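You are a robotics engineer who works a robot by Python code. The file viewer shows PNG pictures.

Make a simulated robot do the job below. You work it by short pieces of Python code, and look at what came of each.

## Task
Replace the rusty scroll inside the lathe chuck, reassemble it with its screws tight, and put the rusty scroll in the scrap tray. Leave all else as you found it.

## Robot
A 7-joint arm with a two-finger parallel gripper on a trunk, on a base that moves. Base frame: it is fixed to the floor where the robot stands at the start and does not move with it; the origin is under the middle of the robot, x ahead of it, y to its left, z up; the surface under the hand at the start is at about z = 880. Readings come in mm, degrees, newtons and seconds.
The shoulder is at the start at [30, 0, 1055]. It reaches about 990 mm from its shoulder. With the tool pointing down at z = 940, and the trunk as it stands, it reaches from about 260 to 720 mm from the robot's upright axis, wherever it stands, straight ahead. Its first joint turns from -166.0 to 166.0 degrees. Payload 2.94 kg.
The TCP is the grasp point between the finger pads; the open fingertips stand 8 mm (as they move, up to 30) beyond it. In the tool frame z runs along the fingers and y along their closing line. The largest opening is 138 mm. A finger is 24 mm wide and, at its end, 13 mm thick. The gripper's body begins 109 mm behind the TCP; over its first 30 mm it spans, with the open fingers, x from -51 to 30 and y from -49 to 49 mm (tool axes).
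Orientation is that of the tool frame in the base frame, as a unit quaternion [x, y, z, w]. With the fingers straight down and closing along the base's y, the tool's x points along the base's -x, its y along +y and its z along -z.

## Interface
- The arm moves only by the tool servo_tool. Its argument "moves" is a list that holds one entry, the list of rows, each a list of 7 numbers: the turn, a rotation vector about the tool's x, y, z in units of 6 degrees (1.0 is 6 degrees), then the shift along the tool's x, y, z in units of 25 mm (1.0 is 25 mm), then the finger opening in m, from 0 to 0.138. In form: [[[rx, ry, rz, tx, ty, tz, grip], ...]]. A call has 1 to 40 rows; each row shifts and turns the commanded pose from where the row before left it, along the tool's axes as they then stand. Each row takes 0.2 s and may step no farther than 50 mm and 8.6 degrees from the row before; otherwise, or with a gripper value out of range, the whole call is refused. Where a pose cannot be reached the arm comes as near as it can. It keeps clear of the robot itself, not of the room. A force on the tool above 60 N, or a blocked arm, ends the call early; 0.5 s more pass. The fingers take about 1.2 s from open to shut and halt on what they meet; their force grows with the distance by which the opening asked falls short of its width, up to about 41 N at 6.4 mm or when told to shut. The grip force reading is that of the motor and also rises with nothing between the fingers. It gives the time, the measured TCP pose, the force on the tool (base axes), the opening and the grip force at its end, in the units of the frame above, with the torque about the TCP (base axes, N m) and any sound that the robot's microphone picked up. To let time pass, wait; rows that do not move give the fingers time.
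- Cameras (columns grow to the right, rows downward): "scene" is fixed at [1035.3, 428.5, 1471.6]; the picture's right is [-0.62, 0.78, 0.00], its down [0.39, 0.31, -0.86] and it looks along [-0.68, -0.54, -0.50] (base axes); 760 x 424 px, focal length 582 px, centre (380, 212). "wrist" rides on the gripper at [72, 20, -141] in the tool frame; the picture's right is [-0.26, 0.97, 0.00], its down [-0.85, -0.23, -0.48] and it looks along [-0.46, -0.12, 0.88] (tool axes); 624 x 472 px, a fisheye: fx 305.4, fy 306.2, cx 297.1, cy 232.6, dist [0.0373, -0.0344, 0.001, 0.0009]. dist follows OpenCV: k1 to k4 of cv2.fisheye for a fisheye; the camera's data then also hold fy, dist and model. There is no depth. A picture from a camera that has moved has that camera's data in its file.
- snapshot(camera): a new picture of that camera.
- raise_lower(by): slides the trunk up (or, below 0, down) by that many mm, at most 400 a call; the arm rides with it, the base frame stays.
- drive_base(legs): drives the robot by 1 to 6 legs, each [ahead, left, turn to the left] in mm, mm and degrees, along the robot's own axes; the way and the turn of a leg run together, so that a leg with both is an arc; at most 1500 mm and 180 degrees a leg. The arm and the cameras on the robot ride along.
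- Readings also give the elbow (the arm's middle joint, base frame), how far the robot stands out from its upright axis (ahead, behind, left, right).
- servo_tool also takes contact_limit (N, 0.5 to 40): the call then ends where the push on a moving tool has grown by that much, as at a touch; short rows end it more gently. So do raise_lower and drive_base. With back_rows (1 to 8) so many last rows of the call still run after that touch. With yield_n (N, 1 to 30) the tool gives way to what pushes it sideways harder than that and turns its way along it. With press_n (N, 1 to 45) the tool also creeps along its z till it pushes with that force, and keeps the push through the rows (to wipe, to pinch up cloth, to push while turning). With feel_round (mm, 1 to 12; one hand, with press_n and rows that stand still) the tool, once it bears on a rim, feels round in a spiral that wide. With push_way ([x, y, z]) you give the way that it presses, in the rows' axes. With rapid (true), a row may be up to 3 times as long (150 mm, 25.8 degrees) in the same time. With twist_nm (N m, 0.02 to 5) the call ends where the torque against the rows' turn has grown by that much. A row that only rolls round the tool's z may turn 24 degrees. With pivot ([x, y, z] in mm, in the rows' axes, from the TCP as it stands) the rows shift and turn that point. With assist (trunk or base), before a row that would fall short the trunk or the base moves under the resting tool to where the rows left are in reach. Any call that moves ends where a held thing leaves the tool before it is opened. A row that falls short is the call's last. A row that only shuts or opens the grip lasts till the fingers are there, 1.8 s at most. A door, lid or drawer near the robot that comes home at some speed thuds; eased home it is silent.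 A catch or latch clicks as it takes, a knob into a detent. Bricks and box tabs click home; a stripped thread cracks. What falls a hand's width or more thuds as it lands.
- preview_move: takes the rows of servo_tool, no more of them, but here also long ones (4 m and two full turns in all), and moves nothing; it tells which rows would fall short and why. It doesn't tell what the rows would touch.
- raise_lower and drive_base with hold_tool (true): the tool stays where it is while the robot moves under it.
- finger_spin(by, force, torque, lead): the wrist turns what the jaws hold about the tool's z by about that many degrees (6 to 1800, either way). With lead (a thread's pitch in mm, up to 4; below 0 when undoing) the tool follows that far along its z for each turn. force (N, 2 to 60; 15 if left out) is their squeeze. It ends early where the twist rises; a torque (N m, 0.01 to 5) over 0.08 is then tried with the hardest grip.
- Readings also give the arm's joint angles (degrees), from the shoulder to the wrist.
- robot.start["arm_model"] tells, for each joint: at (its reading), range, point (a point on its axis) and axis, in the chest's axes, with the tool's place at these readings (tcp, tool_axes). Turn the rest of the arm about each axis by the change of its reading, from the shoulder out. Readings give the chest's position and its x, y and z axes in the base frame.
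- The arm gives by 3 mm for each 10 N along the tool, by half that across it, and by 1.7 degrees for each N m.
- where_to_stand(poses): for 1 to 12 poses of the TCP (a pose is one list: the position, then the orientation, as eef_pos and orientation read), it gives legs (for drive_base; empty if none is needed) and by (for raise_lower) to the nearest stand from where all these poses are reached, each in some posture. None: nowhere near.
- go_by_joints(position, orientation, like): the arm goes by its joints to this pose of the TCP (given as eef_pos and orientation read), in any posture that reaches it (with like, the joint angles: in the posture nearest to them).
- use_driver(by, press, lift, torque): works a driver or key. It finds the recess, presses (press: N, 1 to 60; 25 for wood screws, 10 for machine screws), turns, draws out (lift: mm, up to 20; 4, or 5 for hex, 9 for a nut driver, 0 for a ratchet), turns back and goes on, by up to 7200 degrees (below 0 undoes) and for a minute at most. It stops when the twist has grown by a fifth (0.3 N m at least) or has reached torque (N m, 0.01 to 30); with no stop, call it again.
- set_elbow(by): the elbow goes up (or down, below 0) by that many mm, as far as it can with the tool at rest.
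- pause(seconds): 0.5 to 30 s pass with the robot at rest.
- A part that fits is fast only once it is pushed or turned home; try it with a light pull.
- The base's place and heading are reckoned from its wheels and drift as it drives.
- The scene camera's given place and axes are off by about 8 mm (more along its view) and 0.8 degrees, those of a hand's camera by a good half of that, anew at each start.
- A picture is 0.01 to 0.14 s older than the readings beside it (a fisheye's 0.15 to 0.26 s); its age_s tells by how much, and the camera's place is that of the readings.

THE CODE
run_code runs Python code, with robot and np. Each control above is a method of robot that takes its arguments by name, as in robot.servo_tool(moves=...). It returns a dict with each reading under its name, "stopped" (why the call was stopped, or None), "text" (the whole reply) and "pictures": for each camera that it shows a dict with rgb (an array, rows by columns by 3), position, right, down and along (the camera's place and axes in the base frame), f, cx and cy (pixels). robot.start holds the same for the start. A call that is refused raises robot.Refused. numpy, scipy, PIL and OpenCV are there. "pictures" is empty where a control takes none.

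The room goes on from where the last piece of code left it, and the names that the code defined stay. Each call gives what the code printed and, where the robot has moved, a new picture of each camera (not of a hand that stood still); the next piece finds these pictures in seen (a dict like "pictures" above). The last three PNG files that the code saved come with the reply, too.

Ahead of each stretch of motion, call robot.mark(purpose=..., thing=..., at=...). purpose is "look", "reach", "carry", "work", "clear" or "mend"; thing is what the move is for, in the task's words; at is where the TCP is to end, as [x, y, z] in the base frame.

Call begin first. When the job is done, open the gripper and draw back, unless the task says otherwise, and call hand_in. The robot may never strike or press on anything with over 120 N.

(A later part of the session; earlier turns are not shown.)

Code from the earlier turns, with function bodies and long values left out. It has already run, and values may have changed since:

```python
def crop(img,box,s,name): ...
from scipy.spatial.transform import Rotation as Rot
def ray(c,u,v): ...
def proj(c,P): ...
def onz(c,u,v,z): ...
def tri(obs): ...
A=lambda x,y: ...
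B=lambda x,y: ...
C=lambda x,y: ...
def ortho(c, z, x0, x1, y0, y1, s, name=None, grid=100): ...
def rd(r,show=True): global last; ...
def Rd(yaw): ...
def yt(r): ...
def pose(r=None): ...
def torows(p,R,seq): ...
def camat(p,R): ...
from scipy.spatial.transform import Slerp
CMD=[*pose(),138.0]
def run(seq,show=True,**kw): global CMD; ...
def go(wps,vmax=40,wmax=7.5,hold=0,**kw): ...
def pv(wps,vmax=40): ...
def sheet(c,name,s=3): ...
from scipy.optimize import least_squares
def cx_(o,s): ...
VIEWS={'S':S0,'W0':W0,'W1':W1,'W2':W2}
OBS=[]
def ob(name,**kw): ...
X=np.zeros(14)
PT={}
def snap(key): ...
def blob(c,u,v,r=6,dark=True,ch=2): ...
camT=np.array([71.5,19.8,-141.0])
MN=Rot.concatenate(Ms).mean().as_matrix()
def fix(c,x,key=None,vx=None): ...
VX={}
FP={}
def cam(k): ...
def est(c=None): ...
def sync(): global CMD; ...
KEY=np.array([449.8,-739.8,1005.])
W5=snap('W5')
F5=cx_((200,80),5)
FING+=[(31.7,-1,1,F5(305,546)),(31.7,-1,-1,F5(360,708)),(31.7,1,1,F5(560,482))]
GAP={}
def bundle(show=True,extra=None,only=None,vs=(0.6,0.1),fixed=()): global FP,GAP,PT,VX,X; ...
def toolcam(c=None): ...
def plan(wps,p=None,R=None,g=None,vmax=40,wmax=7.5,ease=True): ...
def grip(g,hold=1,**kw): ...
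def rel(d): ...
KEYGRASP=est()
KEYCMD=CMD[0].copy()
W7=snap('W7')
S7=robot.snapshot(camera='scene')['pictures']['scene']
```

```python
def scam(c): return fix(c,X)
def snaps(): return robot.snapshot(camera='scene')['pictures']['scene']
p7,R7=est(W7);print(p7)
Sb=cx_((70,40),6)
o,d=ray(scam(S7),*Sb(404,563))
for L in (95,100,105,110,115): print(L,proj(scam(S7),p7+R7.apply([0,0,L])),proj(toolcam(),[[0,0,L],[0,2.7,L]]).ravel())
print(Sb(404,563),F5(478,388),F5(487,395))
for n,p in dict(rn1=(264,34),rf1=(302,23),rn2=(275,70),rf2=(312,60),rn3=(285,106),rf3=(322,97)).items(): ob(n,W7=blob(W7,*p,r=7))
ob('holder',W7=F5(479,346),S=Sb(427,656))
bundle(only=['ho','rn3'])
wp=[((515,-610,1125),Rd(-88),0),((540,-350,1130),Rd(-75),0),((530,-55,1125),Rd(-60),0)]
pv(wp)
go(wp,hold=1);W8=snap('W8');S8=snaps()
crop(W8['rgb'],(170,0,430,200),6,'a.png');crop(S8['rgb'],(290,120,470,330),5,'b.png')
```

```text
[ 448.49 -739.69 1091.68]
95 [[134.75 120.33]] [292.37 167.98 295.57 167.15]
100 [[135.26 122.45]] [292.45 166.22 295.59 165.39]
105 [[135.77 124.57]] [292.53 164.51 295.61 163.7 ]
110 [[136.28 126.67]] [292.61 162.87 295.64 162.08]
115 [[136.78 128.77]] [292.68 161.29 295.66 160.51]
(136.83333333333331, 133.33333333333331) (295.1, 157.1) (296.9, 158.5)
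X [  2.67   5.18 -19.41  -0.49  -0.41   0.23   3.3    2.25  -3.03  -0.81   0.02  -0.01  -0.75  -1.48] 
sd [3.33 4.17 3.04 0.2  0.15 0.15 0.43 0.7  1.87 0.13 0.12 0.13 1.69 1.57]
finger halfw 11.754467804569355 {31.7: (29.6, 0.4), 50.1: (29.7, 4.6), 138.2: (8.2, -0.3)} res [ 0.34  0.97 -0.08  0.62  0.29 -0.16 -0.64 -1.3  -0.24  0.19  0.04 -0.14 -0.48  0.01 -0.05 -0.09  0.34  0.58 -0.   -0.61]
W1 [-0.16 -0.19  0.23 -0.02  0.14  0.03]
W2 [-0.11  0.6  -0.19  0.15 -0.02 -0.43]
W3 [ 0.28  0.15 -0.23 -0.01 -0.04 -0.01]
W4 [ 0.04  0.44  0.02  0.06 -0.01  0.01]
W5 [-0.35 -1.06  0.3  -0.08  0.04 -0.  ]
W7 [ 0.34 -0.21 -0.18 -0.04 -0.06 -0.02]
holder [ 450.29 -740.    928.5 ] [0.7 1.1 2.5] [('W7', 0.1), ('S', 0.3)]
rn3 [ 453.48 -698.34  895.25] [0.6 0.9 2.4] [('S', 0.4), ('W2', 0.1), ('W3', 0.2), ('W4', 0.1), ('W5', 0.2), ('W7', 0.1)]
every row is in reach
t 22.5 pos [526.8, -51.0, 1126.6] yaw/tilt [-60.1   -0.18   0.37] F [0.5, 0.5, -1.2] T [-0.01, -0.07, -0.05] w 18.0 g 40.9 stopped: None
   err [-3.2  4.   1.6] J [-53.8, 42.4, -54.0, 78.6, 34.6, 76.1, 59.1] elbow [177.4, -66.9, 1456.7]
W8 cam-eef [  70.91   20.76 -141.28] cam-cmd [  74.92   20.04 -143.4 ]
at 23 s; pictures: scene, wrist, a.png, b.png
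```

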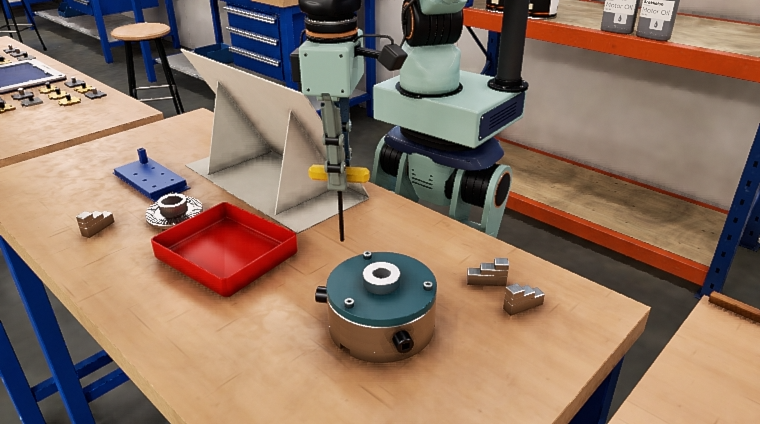

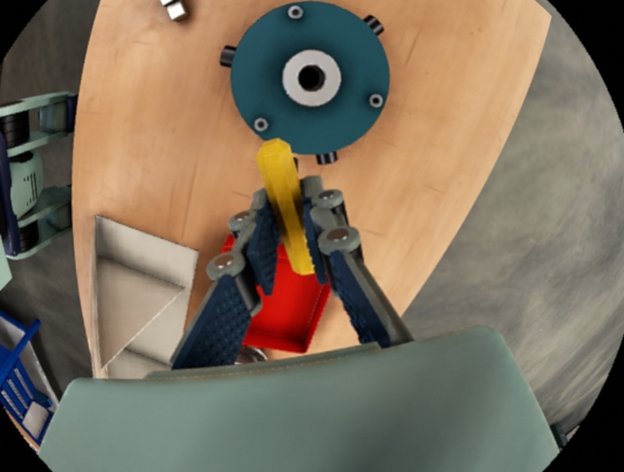

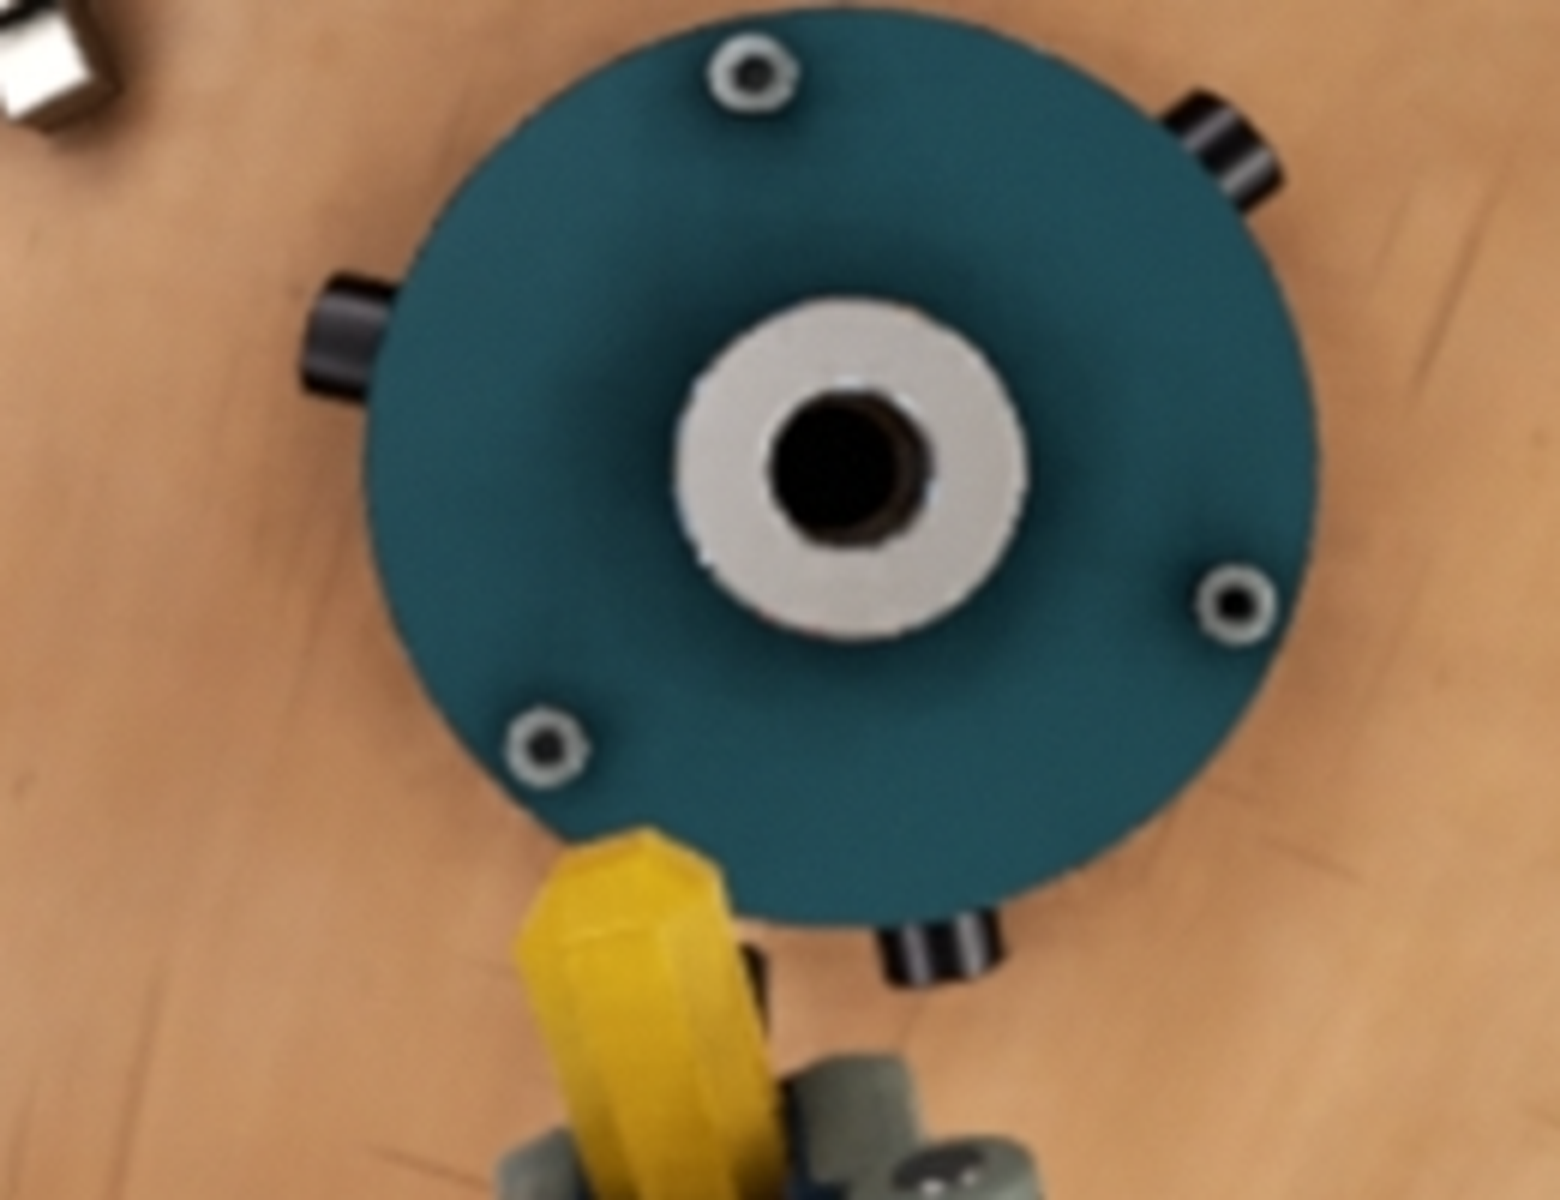

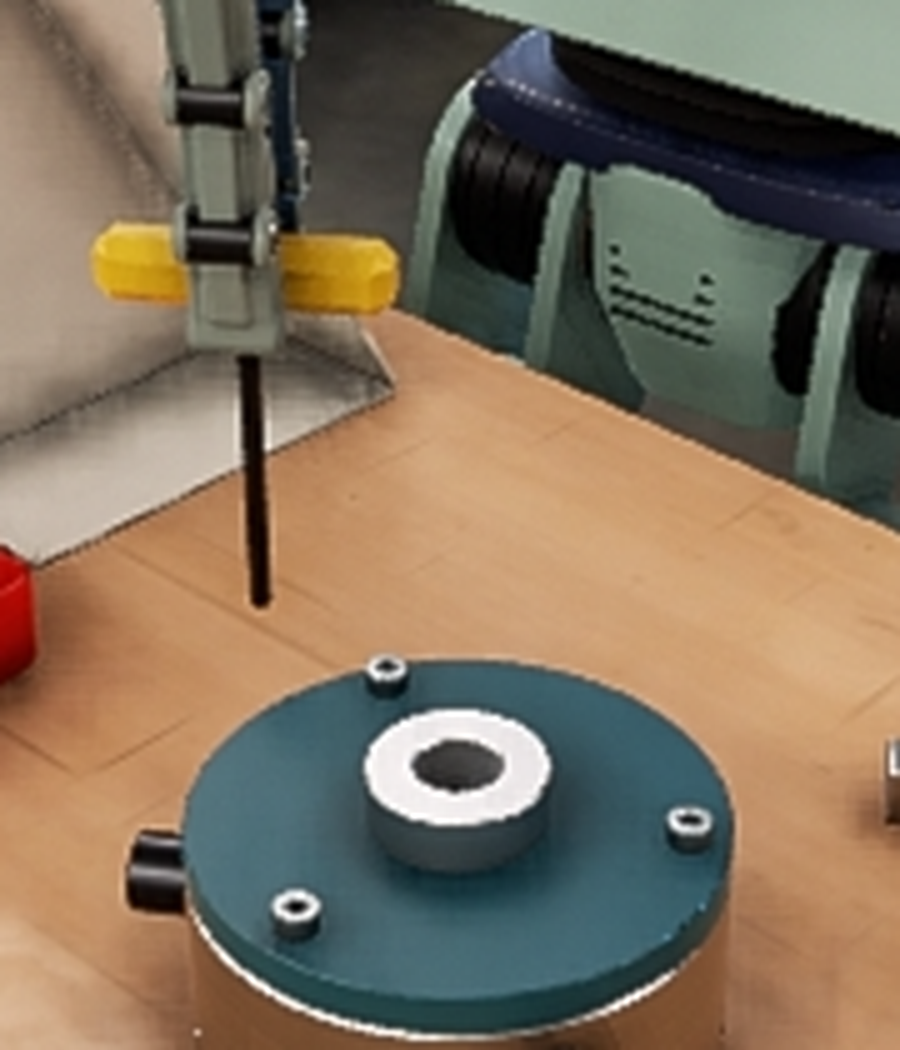

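```python
# undo the earlier re-sync: the commanded pose carries over between calls
pn=np.array([452.95,-744.99,1058.08]);dR=Rot.from_rotvec(np.radians([0.03,-0.24,-0.12]))
KEYCMD=np.array([451,-743,1060.])+dR.inv().apply(KEYCMD-pn)
CMD=[np.array([451,-743,1060.])+dR.inv().apply(CMD[0]-pn),dR.inv()*CMD[1],0.]
print('cmd',CMD[0],'est',est(W8)[0],np.degrees((est(W8)[1]*CMD[1].inv()).as_rotvec()),KEYCMD)
from scipy.ndimage import map_coordinates
def circ(c,P,r,sign=-1,ch=None,w=2.0,angs=None,it=3,fixr=False):
    "fit a level circle (centre P, radius r) to the picture's edge; sign -1: bright inside"
    im=c['rgb'].astype(float); im=im.mean(2) if ch is None else (im[:,:,ch] if isinstance(ch,int) else im@np.array(ch,float))
    P=np.array(P,float);a=np.radians(np.arange(0,360,5) if angs is None else angs);U=np.stack([np.cos(a),np.sin(a),0*a],1)
    for k in range(it):
        t=np.linspace(-w,w,41);Q=P+U[:,None,:]*(r+t)[None,:,None]
        uv=proj(c,Q.reshape(-1,3));v=map_coordinates(im,[uv[:,1],uv[:,0]],order=3).reshape(len(a),-1)
        g=sign*np.gradient(v,axis=1);gm=g.max(1,keepdims=True);ww=np.clip(g-0.5*gm,0,None)
        e=(ww*t).sum(1)/np.maximum(ww.sum(1),1e-9);ok=gm[:,0]>0.3*np.median(gm)
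        Am=np.c_[U[:,:2],np.ones(len(a))*(0 if fixr else 1)]
        s=least_squares(lambda x:(Am@x-e)[ok],np.zeros(3),loss='soft_l1',f_scale=0.15)
        P[:2]+=s.x[:2];r+=s.x[2]
    return P,r,float(np.std(s.fun))
G8=cx_((170,0),6)
for n,p,r in [('sL',(752,75),5.5),('sF',(1236,604),5.5),('sR',(546,747),5.5),('hub',(851,468),22)]:
    c=cam('W8');P,rr,e=circ(c,onz(c,*G8(*p),PT[n][2]),r);print(n,P,rr,e);ob(n,W8=proj(c,P)[0])
bundle(only=['s','h'])
c=cam('W8');print('cover',circ(c,[524,18,957],80,sign=1,ch=0,w=4))
p8,R8=est(W8);Sc=cx_((290,120),5)
def tipfit(x): return np.r_[proj(scam(S8),p8+R8.apply(x))[0]-Sc(261,604),proj(scam(S7),p7+R7.apply(x))[0]-Sb(404,561),proj(toolcam(),x+np.array([2.0,2.0,0]))[0]-G8(758,948)]
s=least_squares(tipfit,[0,0,125.]);print(s.x,s.fun)
print(proj(scam(S8),p8+R8.apply([0,0,30])),Sc(249,356))
ortho(c,957,410,640,-100,135,5,'a.png',20);
```

```text
cmd [ 526.88  -52.81 1126.24] est [ 527.38  -51.12 1126.79] [ 0.31 -0.04 -0.17] [ 448.82 -737.84 1006.93]
sL [494.13  82.79 964.35] 6.706690318597575 0.18644202132733026
sF [593.1   20.24 964.86] 6.686894950081118 0.12622945129261595
sR [489.27 -34.33 964.67] 6.644440979548028 0.193253259712763
hub [525.8   22.92 974.08] 20.794783296783248 1.0352569263840974
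X [  1.82   5.94 -21.93  -0.53  -0.35   0.25   3.25   2.1   -2.62  -0.86   0.03   0.05  -0.27  -0.02] 
sd [2.48 3.94 2.83 0.2  0.12 0.13 0.43 0.71 1.81 0.13 0.12 0.11 1.37 1.49]
finger halfw 11.698606457460057 {31.7: (29.5, 0.3), 50.1: (29.6, 4.4), 138.2: (8.1, -0.6)} res [ 0.31  1.14 -0.11  0.68  0.24 -0.25 -0.67 -1.5  -0.27  0.25  0.02 -0.17 -0.59 -0.01 -0.1  -0.05  0.3   0.52 -0.08 -0.63]
W2 [-0.26  0.64 -0.31  0.16  0.01 -0.44]
W3 [ 0.34  0.18 -0.24  0.   -0.05 -0.  ]
W4 [ 0.13  0.46  0.01  0.07 -0.02  0.01]
W5 [-0.23 -1.06  0.24 -0.08  0.03 -0.  ]
W7 [ 0.41 -0.17 -0.17 -0.03 -0.07 -0.02]
W8 [-0.11 -2.03 -0.05 -0.18  0.01 -0.01]
handle [ 450.03 -739.02  991.37] [0.8 1.3 2.3] [('S', 0.2), ('W1', 0.2), ('W2', 0.2)]
holder [ 450.34 -740.54  926.93] [0.7 1.  2.5] [('W7', 0.1), ('S', 0.2)]
hub [525.63  19.61 973.15] [1.  1.1 2.1] [('S', 0.2), ('W0', 0.2), ('W1', 0.3), ('W2', 0.1), ('W8', 0.3)]
sF [593.38  16.81 964.01] [1.  1.1 2.2] [('S', 0.2), ('W0', 0.3), ('W1', 0.3), ('W2', 0.3), ('W8', 0.1)]
sL [494.41  79.4  963.59] [1.  1.1 2.1] [('S', 0.4), ('W0', 0.3), ('W1', 0.2), ('W2', 0.1), ('W8', 0.2)]
sR [489.34 -37.75 963.74] [0.9 1.  2.1] [('S', 0.0), ('W1', 0.1), ('W2', 0.1), ('W8', 0.1)]
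shaftlow [ 450.87 -739.8   928.62] [0.9 1.4 2.5] [('S', 0.3), ('W2', 0.2)]
shafttop [ 449.54 -738.62  966.5 ] [0.9 1.5 2.5] [('S', 0.6), ('W1', 0.1), ('W2', 0.4)]
signB [ 233.73 -249.6   874.46] [1.1 1.3 2.5] [('S', 0.1), ('W1', 0.0)]
signB2 [ 425.87 -266.74  878.43] [1.  1.5 2.5] [('S', 0.7), ('W1', 0.4), ('W0', 0.2)]
signF [ 341.99 -678.17 1141.5 ] [0.6 0.7 1.9] [('S', 0.2), ('W2', 0.2), ('W3', 0.1)]
signN [ 385.37 -258.82 1140.93] [0.7 0.8 1.9] [('S', 0.4), ('W1', 0.6), ('W2', 0.2)]
cover (array([525.54,  19.57, 957.  ]), np.float64(79.61953109191263), 0.39200727810880465)
[ -2.4    0.84 125.87] [-0.06  0.25  0.12 -0.39 -0.01 -0.05]
[[340.25 182.99]] (339.3, 190.7)
at 23 s; pictures: a.png
```

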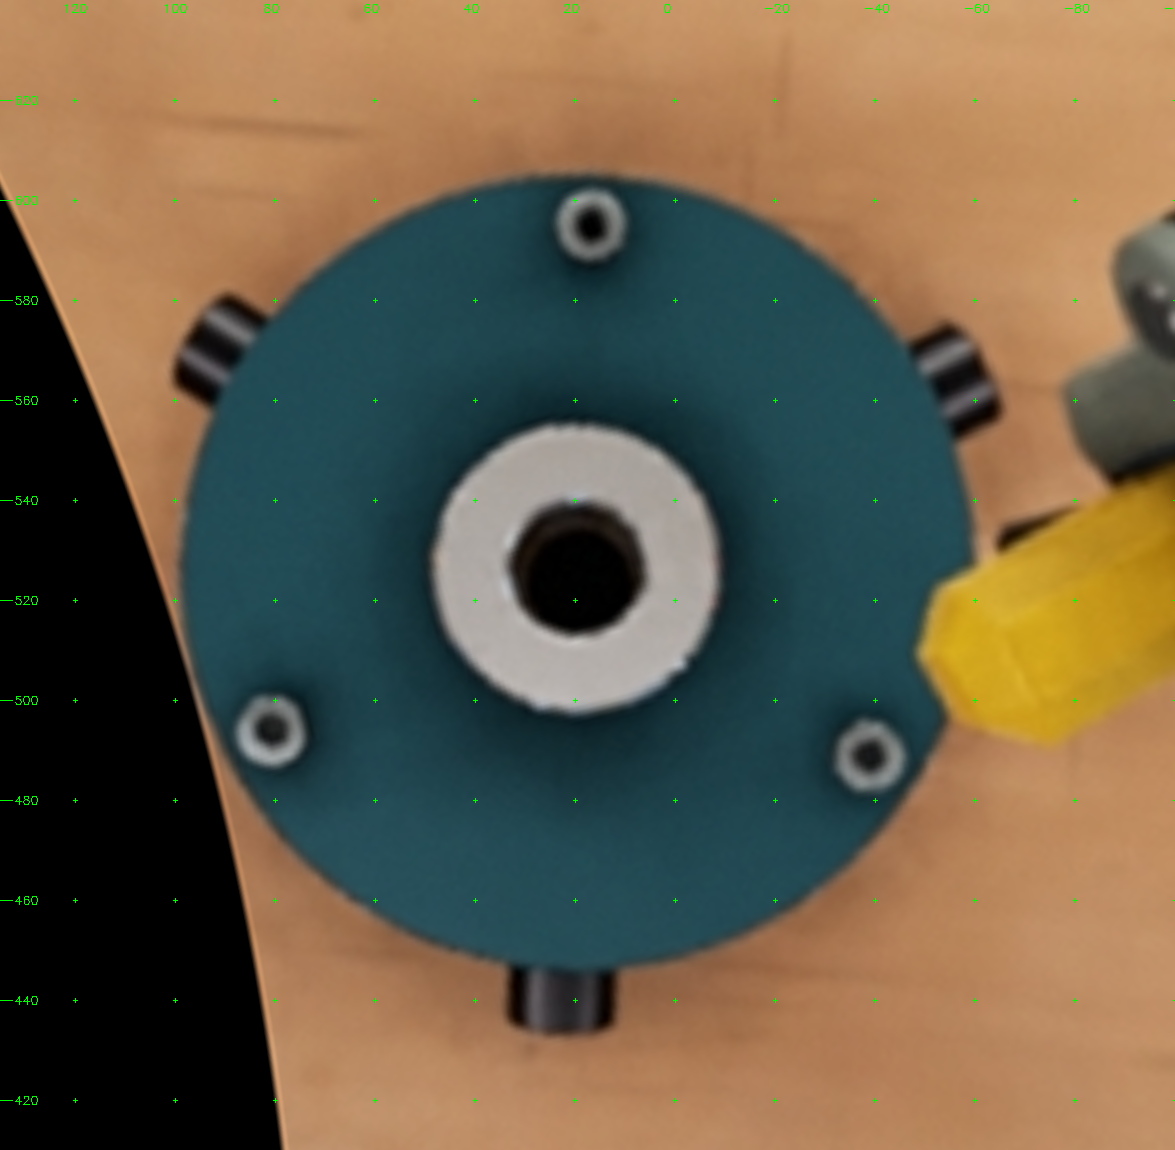

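```python
def toolpose(c):
    "tool pose in the fitted frame from a corrected hand camera"
    ct=toolcam();Mt=np.stack([ct['right'],ct['down'],ct['along']],1);M=np.stack([c['right'],c['down'],c['along']],1)
    R=Rot.from_matrix(M@Mt.T);return c['position']-R.apply(ct['position']),R
q8,Q8=toolpose(cam('W8'));q7,Q7=toolpose(cam('W7'));print(q8,CMD[0],q7)
def tipfit(x): return np.r_[proj(scam(S8),q8+Q8.apply(x))[0]-Sc(261,604),proj(scam(S7),q7+Q7.apply(x))[0]-Sb(404,561),proj(toolcam(),x+np.array([3.2,0,0]))[0,1]-G8(748,944)[1],proj(toolcam(),x+np.array([0,3.2,0]))[0,0]-G8(765,962)[0]]
s=least_squares(tipfit,[0,0,125.]);print(s.x,s.fun);TIP=s.x
tgt=PT['sR']+[0,1.0,8]-Rd(0).apply(TIP);print(tgt)
robot.mark(purpose='work',thing='cover screw 1',at=tgt.round(1).tolist())
go([(tgt+[0,0,10],Rd(-5),0),(tgt,Rd(0),0)],hold=2);W9=snap('W9');S9=snaps()
crop(W9['rgb'],(240,100,500,300),6,'a.png');crop(S9['rgb'],(330,160,410,290),9,'b.png')
```

```text
[ 527.84  -53.93 1127.26] [ 526.88  -52.81 1126.24] [ 449.08 -738.9  1092.3 ]
[ -1.74   0.26 126.81] [-1.42 -0.34  0.39 -0.1  -0.83 -0.12]
[ 487.6   -37.01 1098.54]
t 24.8 pos [488.3, -38.3, 1097.2] yaw/tilt [-0.    0.    0.11] F [-0.2, 0.7, -0.1] T [-0.02, 0.01, -0.02] w 18.0 g 41.1 stopped: None
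   err [ 0.7  -1.29 -1.34] J [-53.1, 34.6, -41.3, 89.1, 24.5, 65.6, 6.6] elbow [160.4, -94.7, 1486.9]
W9 cam-eef [  71.6    19.89 -142.56] cam-cmd [  70.9    18.31 -141.26]
at 25 s; pictures: scene, wrist, a.png, b.png
```

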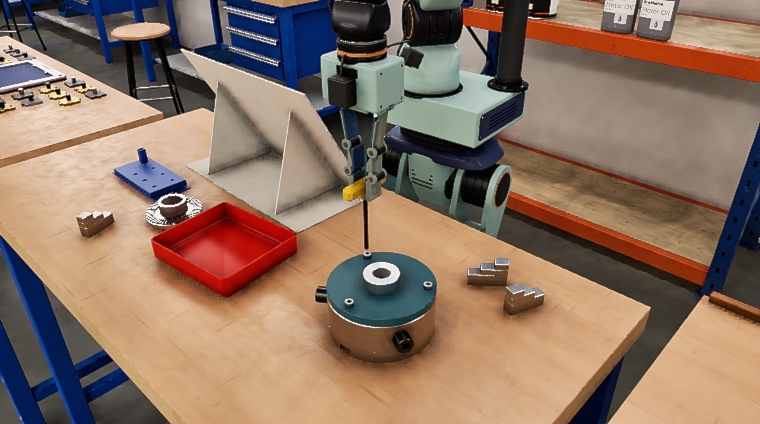

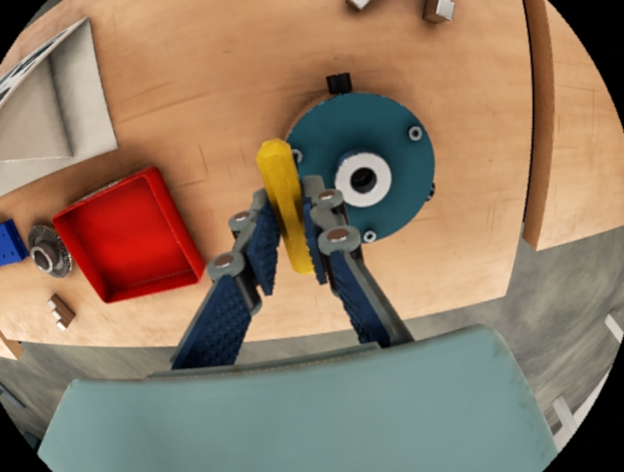

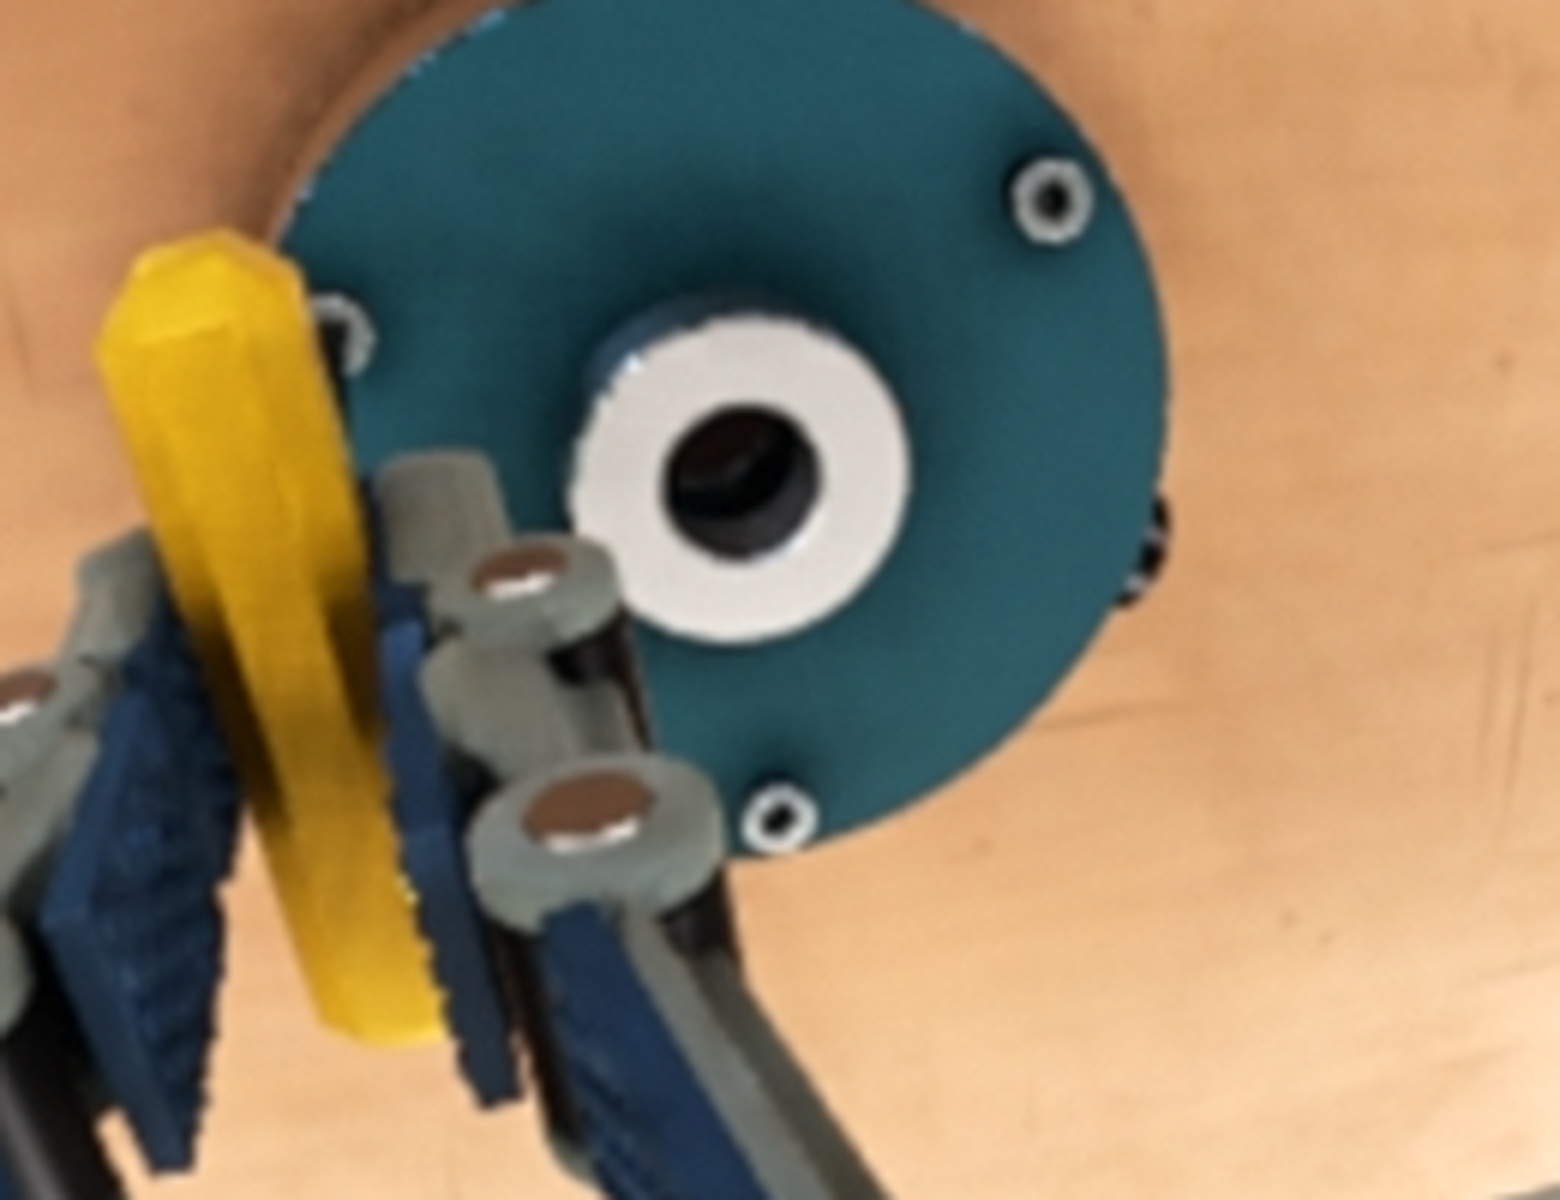

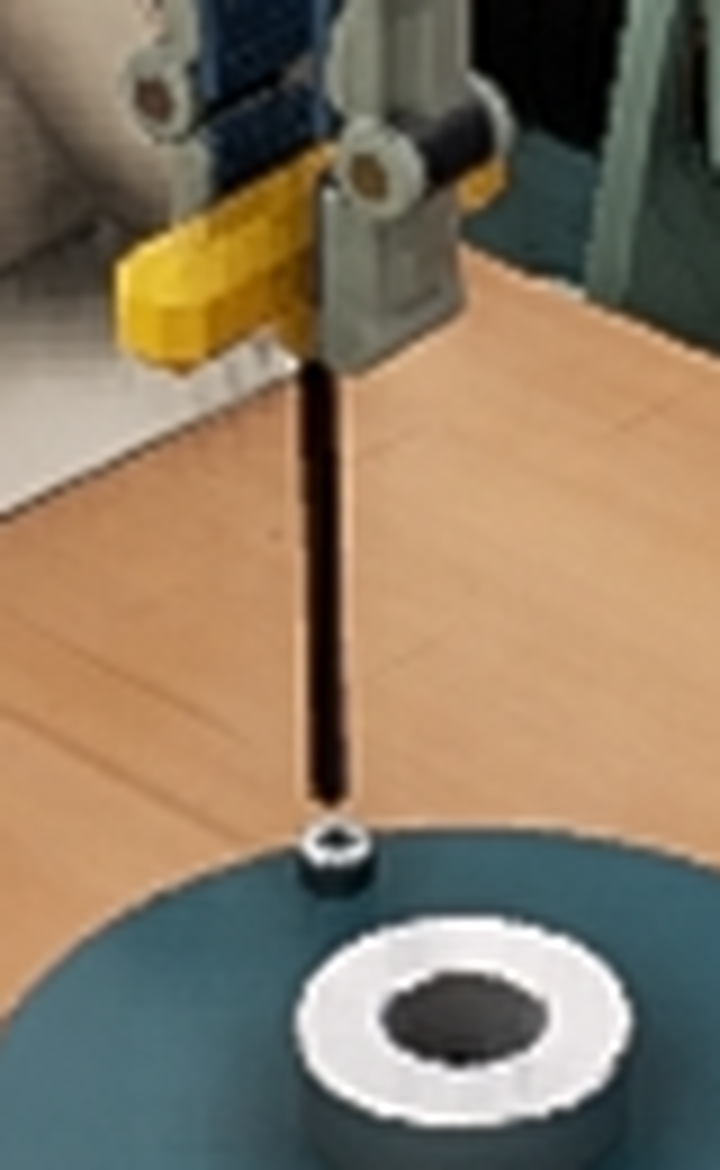

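```python
G9=cx_((240,100),6);c=cam('W9')
for n,p,r in [('sL',(1052,200),6.6),('sF',(779,819),6.6)]:
    P,rr,e=circ(c,onz(c,*G9(*p),PT[n][2]),r);print(n,P,rr,e);ob(n,W9=proj(c,P)[0])
P,rr,e=circ(c,onz(c,*G9(741,481),PT['hub'][2]),27,angs=np.r_[-20:200:5]);print(P,rr,e);ob('hub',W9=proj(c,P)[0])
P,rr,e=circ(c,onz(c,*G9(330,337),PT['sR'][2]),6.65,angs=np.r_[45:180:5],fixr=True);print('sR',P,rr,e)
c8=cam('W8');P,rr,e=circ(c8,PT['hub'],27);print(P,rr,e)
OBS[:]=[o for o in OBS if o[:2]!=('hub','W8')];ob('hub',W8=proj(c8,P)[0])
bundle(only=['sL','sR','sF','hub'])
q9,Q9=toolpose(cam('W9'));q8,Q8=toolpose(cam('W8'));print(q9,q9-CMD[0],np.degrees((Q9*CMD[1].inv()).as_rotvec()))
Sd=cx_((330,160),9)
def tipfit(x): return np.r_[proj(scam(S9),q9+Q9.apply(x))[0]-Sd(329,797),proj(scam(S8),q8+Q8.apply(x))[0]-Sc(261,603),proj(toolcam(),x+np.array([3.2,0,0]))[0,1]-G8(748,944)[1],proj(toolcam(),x+np.array([0,3.2,0]))[0,0]-G8(765,962)[0]]
s=least_squares(tipfit,[0,0,125.]);print(s.x,s.fun);TIP=s.x
print('tip-screw',q9+Q9.apply(TIP)-PT['sR'], proj(scam(S9),PT['sR']),Sd(337,841))
```

```text
sL [494.64  80.66 963.59] 6.822480226354375 0.16296980041364073
sF [594.15  17.66 964.01] 6.711153789831284 0.2217286865492565
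[526.45  20.55 973.15] 27.13315498246464 0.1733003785650949
sR [489.64 -36.85 963.74] 6.65 0.16238157259299743
[525.81  19.68 973.15] 27.11197970124188 0.18940209308862024
X [  2.26   5.22 -22.7   -0.56  -0.35   0.23   3.27   2.11  -2.99  -0.85   0.03   0.05  -0.1    0.41] 
sd [2.35 3.83 2.74 0.2  0.12 0.13 0.45 0.71 1.75 0.12 0.13 0.11 1.26 1.4 ]
finger halfw 11.727401783300875 {31.7: (29.6, 0.4), 50.1: (29.7, 4.6), 138.2: (8.2, -0.3)} res [ 0.31  1.16 -0.1   0.71  0.23 -0.23 -0.68 -1.46 -0.27  0.25  0.02 -0.17 -0.59 -0.01 -0.1  -0.05  0.3   0.52 -0.08 -0.63]
W3 [ 0.34  0.18 -0.24  0.01 -0.05  0.  ]
W4 [ 0.13  0.47  0.01  0.07 -0.02  0.01]
W5 [-0.23 -1.02  0.23 -0.08  0.03 -0.  ]
W7 [ 0.41 -0.15 -0.16 -0.03 -0.07 -0.02]
W8 [-0.07 -1.77  0.03 -0.16  0.01 -0.  ]
W9 [-0.09 -0.2  -0.22 -0.03  0.02 -0.01]
hub [525.67  20.17 973.7 ] [0.9 0.8 2. ] [('S', 0.2), ('W0', 0.3), ('W1', 0.4), ('W2', 0.1), ('W9', 0.2), ('W8', 0.2)]
sF [593.4   17.32 964.49] [1.  0.9 2.1] [('S', 0.2), ('W0', 0.3), ('W1', 0.3), ('W2', 0.3), ('W8', 0.1), ('W9', 0.1)]
sL [494.33  80.02 964.1 ] [0.9 0.9 2.1] [('S', 0.4), ('W0', 0.3), ('W1', 0.3), ('W2', 0.1), ('W8', 0.0), ('W9', 0.2)]
sR [489.35 -37.22 964.17] [0.8 0.8 2. ] [('S', 0.0), ('W1', 0.1), ('W2', 0.1), ('W8', 0.1)]
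[ 488.31  -38.65 1098.68] [ 0.71 -1.63  0.14] [ 0.01 -0.08  0.02]
[ -1.38   0.3  126.02] [-0.19 -0.03 -1.31 -0.34 -0.87 -0.19]
tip-screw [ 0.52 -1.1   8.49] [[366.74 252.68]] (366.94444444444446, 252.94444444444446)
at 25 s; pictures: none, as the robot has not moved
```

```python
r=rd(robot.use_driver(by=-720,press=10,lift=5));print(r['text'])
Wa=snap('Wa');Sa=snaps()
crop(Wa['rgb'],(200,80,460,280),5,'a.png');crop(Sa['rgb'],(330,160,410,290),8,'b.png')
```

```text
t 83.1 pos [487.6, -37.9, 1095.1] yaw/tilt [-149.73    0.52    0.26] F [0.4, -0.4, -0.7] T [-0.03, -0.02, 0.0] w 18.0 g 40.6 stopped: None
time: 83.1
eef_pos: [487.6, -37.9, 1095.1]
orientation: [0.965, 0.261, 0.005, -0.001]
contact_force: [0.4, -0.4, -0.7]
ft_torque: [-0.03, -0.02, 0.0]
width: 18.0
grip_force: 40.6
joint angles: [3.6, 34.1, 40.5, 90.0, -24.0, 64.2, -167.7]
elbow: [234.1, -249.0, 1487.4]
trunk travel left (down, up): [-424.0, 30.0]
robot x, y, heading: [-25.4, -257.0, 0.2]
stands out: [602.0, 283.0, 283.0, 283.0]
chest position: [-23.9, -258.4, 1204.0]
chest axes: [[1.0, 0.0022, -0.0001], [-0.0022, 1.0, -0.0001], [0.0001, 0.0001, 1.0]]
turned: -652.0
Wa cam-eef [  72.62   18.96 -139.56] cam-cmd [ -71.     18.71 -136.86]
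at 83 s; pictures: scene, wrist, a.png, b.png
```

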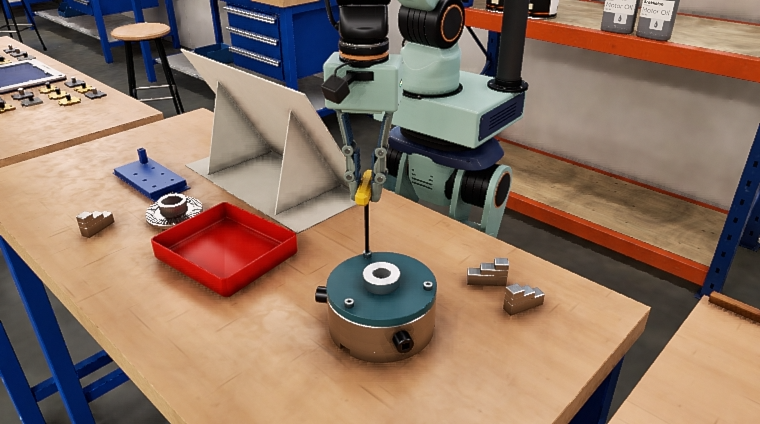

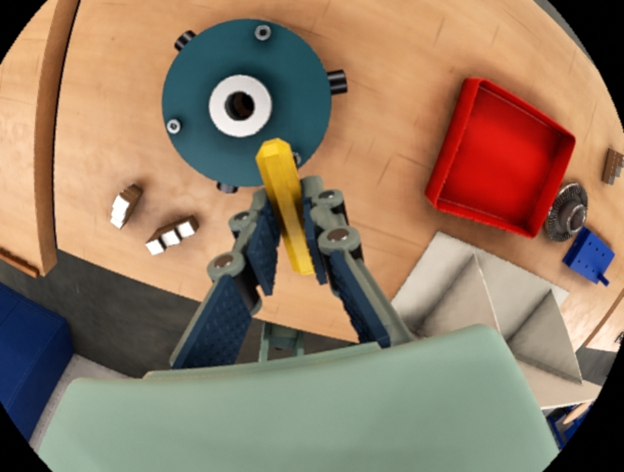

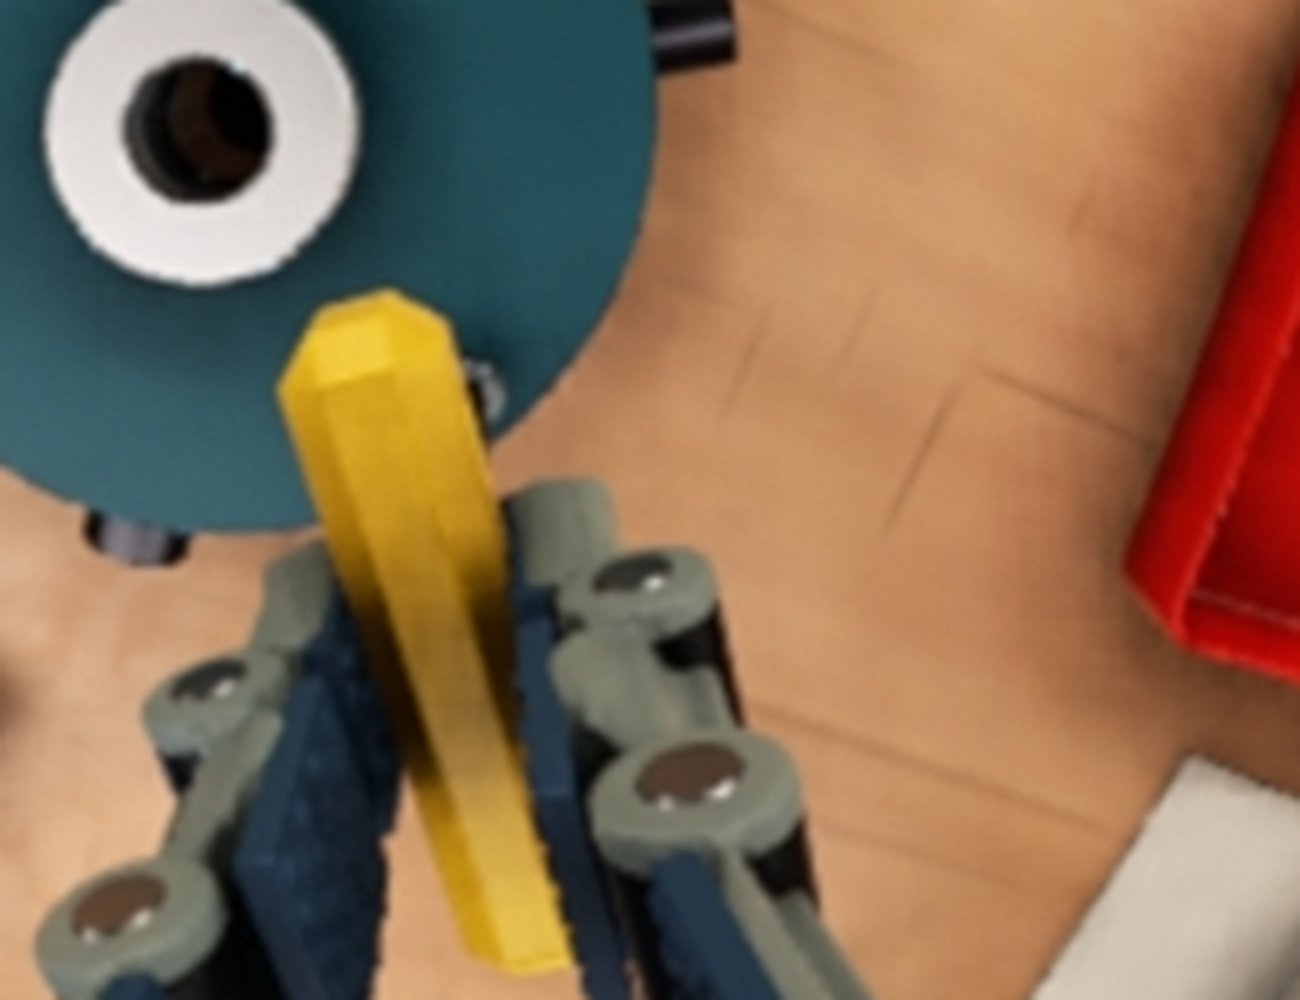

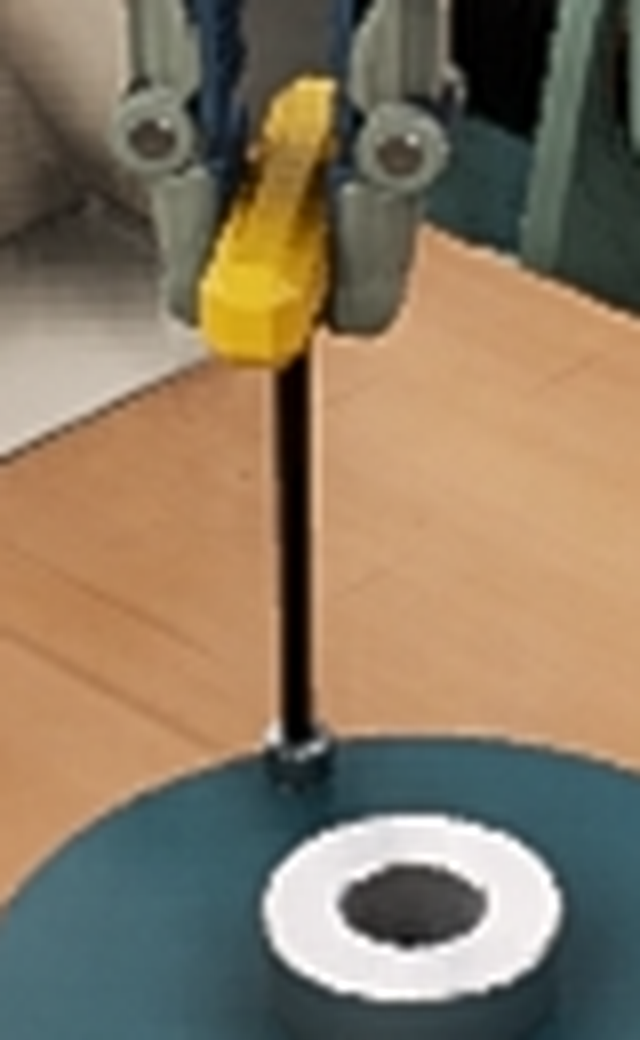

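```python
def chuckobs(key,names=('sL','sF','sR','hub')):
    c=cam(key)
    for n in names:
        P,rr,e=circ(c,PT[n],27.1 if n=='hub' else 6.7,w=2.5);print(key,n,P-PT[n],round(rr,2),round(e,2))
        if e<0.4: ob(n,**{key:proj(c,P)[0]})
chuckobs('Wa',('sL','sF','hub'));bundle(only=['sL','sR','sF','hub'])
HIST=[]
def reset():
    global CMD,HIST
    p,R=est();CMD=[p,R,CMD[2]];HIST=[(p,R,p,R)]
def learn(show=True):
    "refine the belief of the commanded pose from all free-air readings since the last reset"
    global CMD,HIST
    p,R=est();HIST.append((CMD[0].copy(),CMD[1],p,R));H=HIST[-14:];o=CMD[0].copy()
    def res(x):
        D=Rot.from_rotvec(np.radians(x[3:]))
        return np.concatenate([np.r_[(o+D.apply(a-o)+x[:3]-b)/1.0,np.degrees((D*A_*B_.inv()).as_rotvec())/0.2] for a,A_,b,B_ in H])
    x=least_squares(res,np.zeros(6)).x;D=Rot.from_rotvec(np.radians(x[3:]))
    HIST=[(o+D.apply(a-o)+x[:3],D*A_,b,B_) for a,A_,b,B_ in HIST];CMD=[o+x[:3],D*CMD[1],CMD[2]]
    if show: print('   learn',x,'est',p,'est-cmd',p-CMD[0],np.degrees((R*CMD[1].inv()).as_rotvec()))
    return p,R
def yawnow(): 
    M=CMD[1].as_matrix();return np.degrees(np.arctan2(-M[1,0],-M[0,0]))
def azim(p): return np.degrees(np.arctan2(p[1]+258.4,p[0]-6))
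def spin(pts,y0,y1,g=None):
    "waypoints along pts with the yaw going evenly from y0 to y1 (any size of turn)"
    P=np.array([CMD[0]]+[np.array(p,float) for p in pts]);s=np.r_[0,np.cumsum(np.linalg.norm(np.diff(P,axis=0),axis=1)+1e-6)];s/=s[-1]
    t=np.unique(np.r_[s[1:],np.linspace(0,1,int(abs(y1-y0)//60)+2)[1:]].round(6))
    return [(np.array([np.interp(x,s,P[:,k]) for k in range(3)]),Rd(y0+(y1-y0)*x),g) for x in t]
reset();print(CMD[0],yawnow())
tgt=PT['sF']+[0,0,7]-Rd(-45).apply(TIP);print(tgt)
robot.mark(purpose='work',thing='cover screw 2',at=tgt.round(1).tolist())
wp=spin([rel([0,0,18]),[tgt[0],tgt[1],CMD[0][2]+18],tgt],yawnow()+360,-45)
go(wp,wmax=16,rapid=True,hold=2);learn();Wb=snap('Wb');Sb_=snaps()
crop(Wb['rgb'],(160,0,420,230),5,'a.png');crop(Sb_['rgb'],(310,200,390,330),8,'b.png')
```

```text
Wa sL [-1.47  0.27  0.  ] 6.54 0.11
Wa sF [-1.69  0.09  0.  ] 6.74 0.14
Wa hub [-1.09  0.04  0.  ] 27.02 0.21
X [  3.45   4.42 -22.24  -0.56  -0.4    0.2    3.28   2.2   -3.68  -0.82   0.03   0.01  -0.26   0.24] 
sd [2.   3.63 2.56 0.19 0.11 0.13 0.43 0.7  1.55 0.12 0.12 0.1  1.25 1.31]
finger halfw 11.795039897551161 {31.7: (29.8, 0.5), 50.1: (29.8, 4.8), 138.2: (8.2, 0.2)} res [ 0.33  1.06 -0.09  0.68  0.23 -0.14 -0.7  -1.32 -0.26  0.2   0.02 -0.15 -0.55  0.01 -0.08 -0.08  0.31  0.56 -0.06 -0.61]
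W4 [ 0.1   0.47  0.01  0.07 -0.02  0.01]
W5 [-0.28 -1.01  0.23 -0.08  0.03 -0.  ]
W7 [ 0.38 -0.17 -0.17 -0.03 -0.07 -0.02]
W8 [-0.28 -1.96 -0.01 -0.16  0.04 -0.  ]
W9 [-0.13 -0.14 -0.22 -0.02  0.03 -0.01]
Wa [ 0.23 -0.03  0.03 -0.01 -0.04 -0.  ]
hub [525.16  20.34 974.41] [0.6 0.6 1.8] [('S', 0.3), ('W0', 0.3), ('W1', 0.4), ('W2', 0.2), ('W9', 0.1), ('W8', 0.1), ('Wa', 0.2)]
sF [592.61  17.55 965.37] [0.7 0.6 1.9] [('S', 0.3), ('W0', 0.3), ('W1', 0.3), ('W2', 0.3), ('W8', 0.1), ('W9', 0.1), ('Wa', 0.2)]
sL [493.67  80.17 965.  ] [0.6 0.7 1.8] [('S', 0.4), ('W0', 0.3), ('W1', 0.3), ('W2', 0.1), ('W8', 0.0), ('W9', 0.2), ('Wa', 0.1)]
sR [488.81 -37.01 965.  ] [0.6 0.6 1.8] [('S', 0.0), ('W1', 0.1), ('W2', 0.1), ('W8', 0.1)]
[ 487.85  -37.27 1094.4 ] -149.7377285377573
[ 591.42   18.31 1098.39]
t 87.1 pos [589.7, 18.1, 1097.0] yaw/tilt [-44.92   0.09   0.21] F [0.1, -0.6, -0.4] T [-0.02, -0.03, 0.02] w 18.0 g 40.9 stopped: None
   err [-1.72 -0.21 -1.39] J [-30.4, 49.8, -11.3, 53.3, 9.0, 77.6, 66.1] elbow [265.6, -117.2, 1411.6]
   learn [-0.69 -0.51 -0.29  0.08 -0.03  0.04] est [ 590.08   17.23 1097.67] est-cmd [-0.65 -0.58 -0.42] [ 0.1  -0.05  0.06]
Wb cam-eef [  69.77   19.15 -142.32] cam-cmd [  70.61   18.25 -141.33]
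at 87 s; pictures: scene, wrist, a.png, b.png
```

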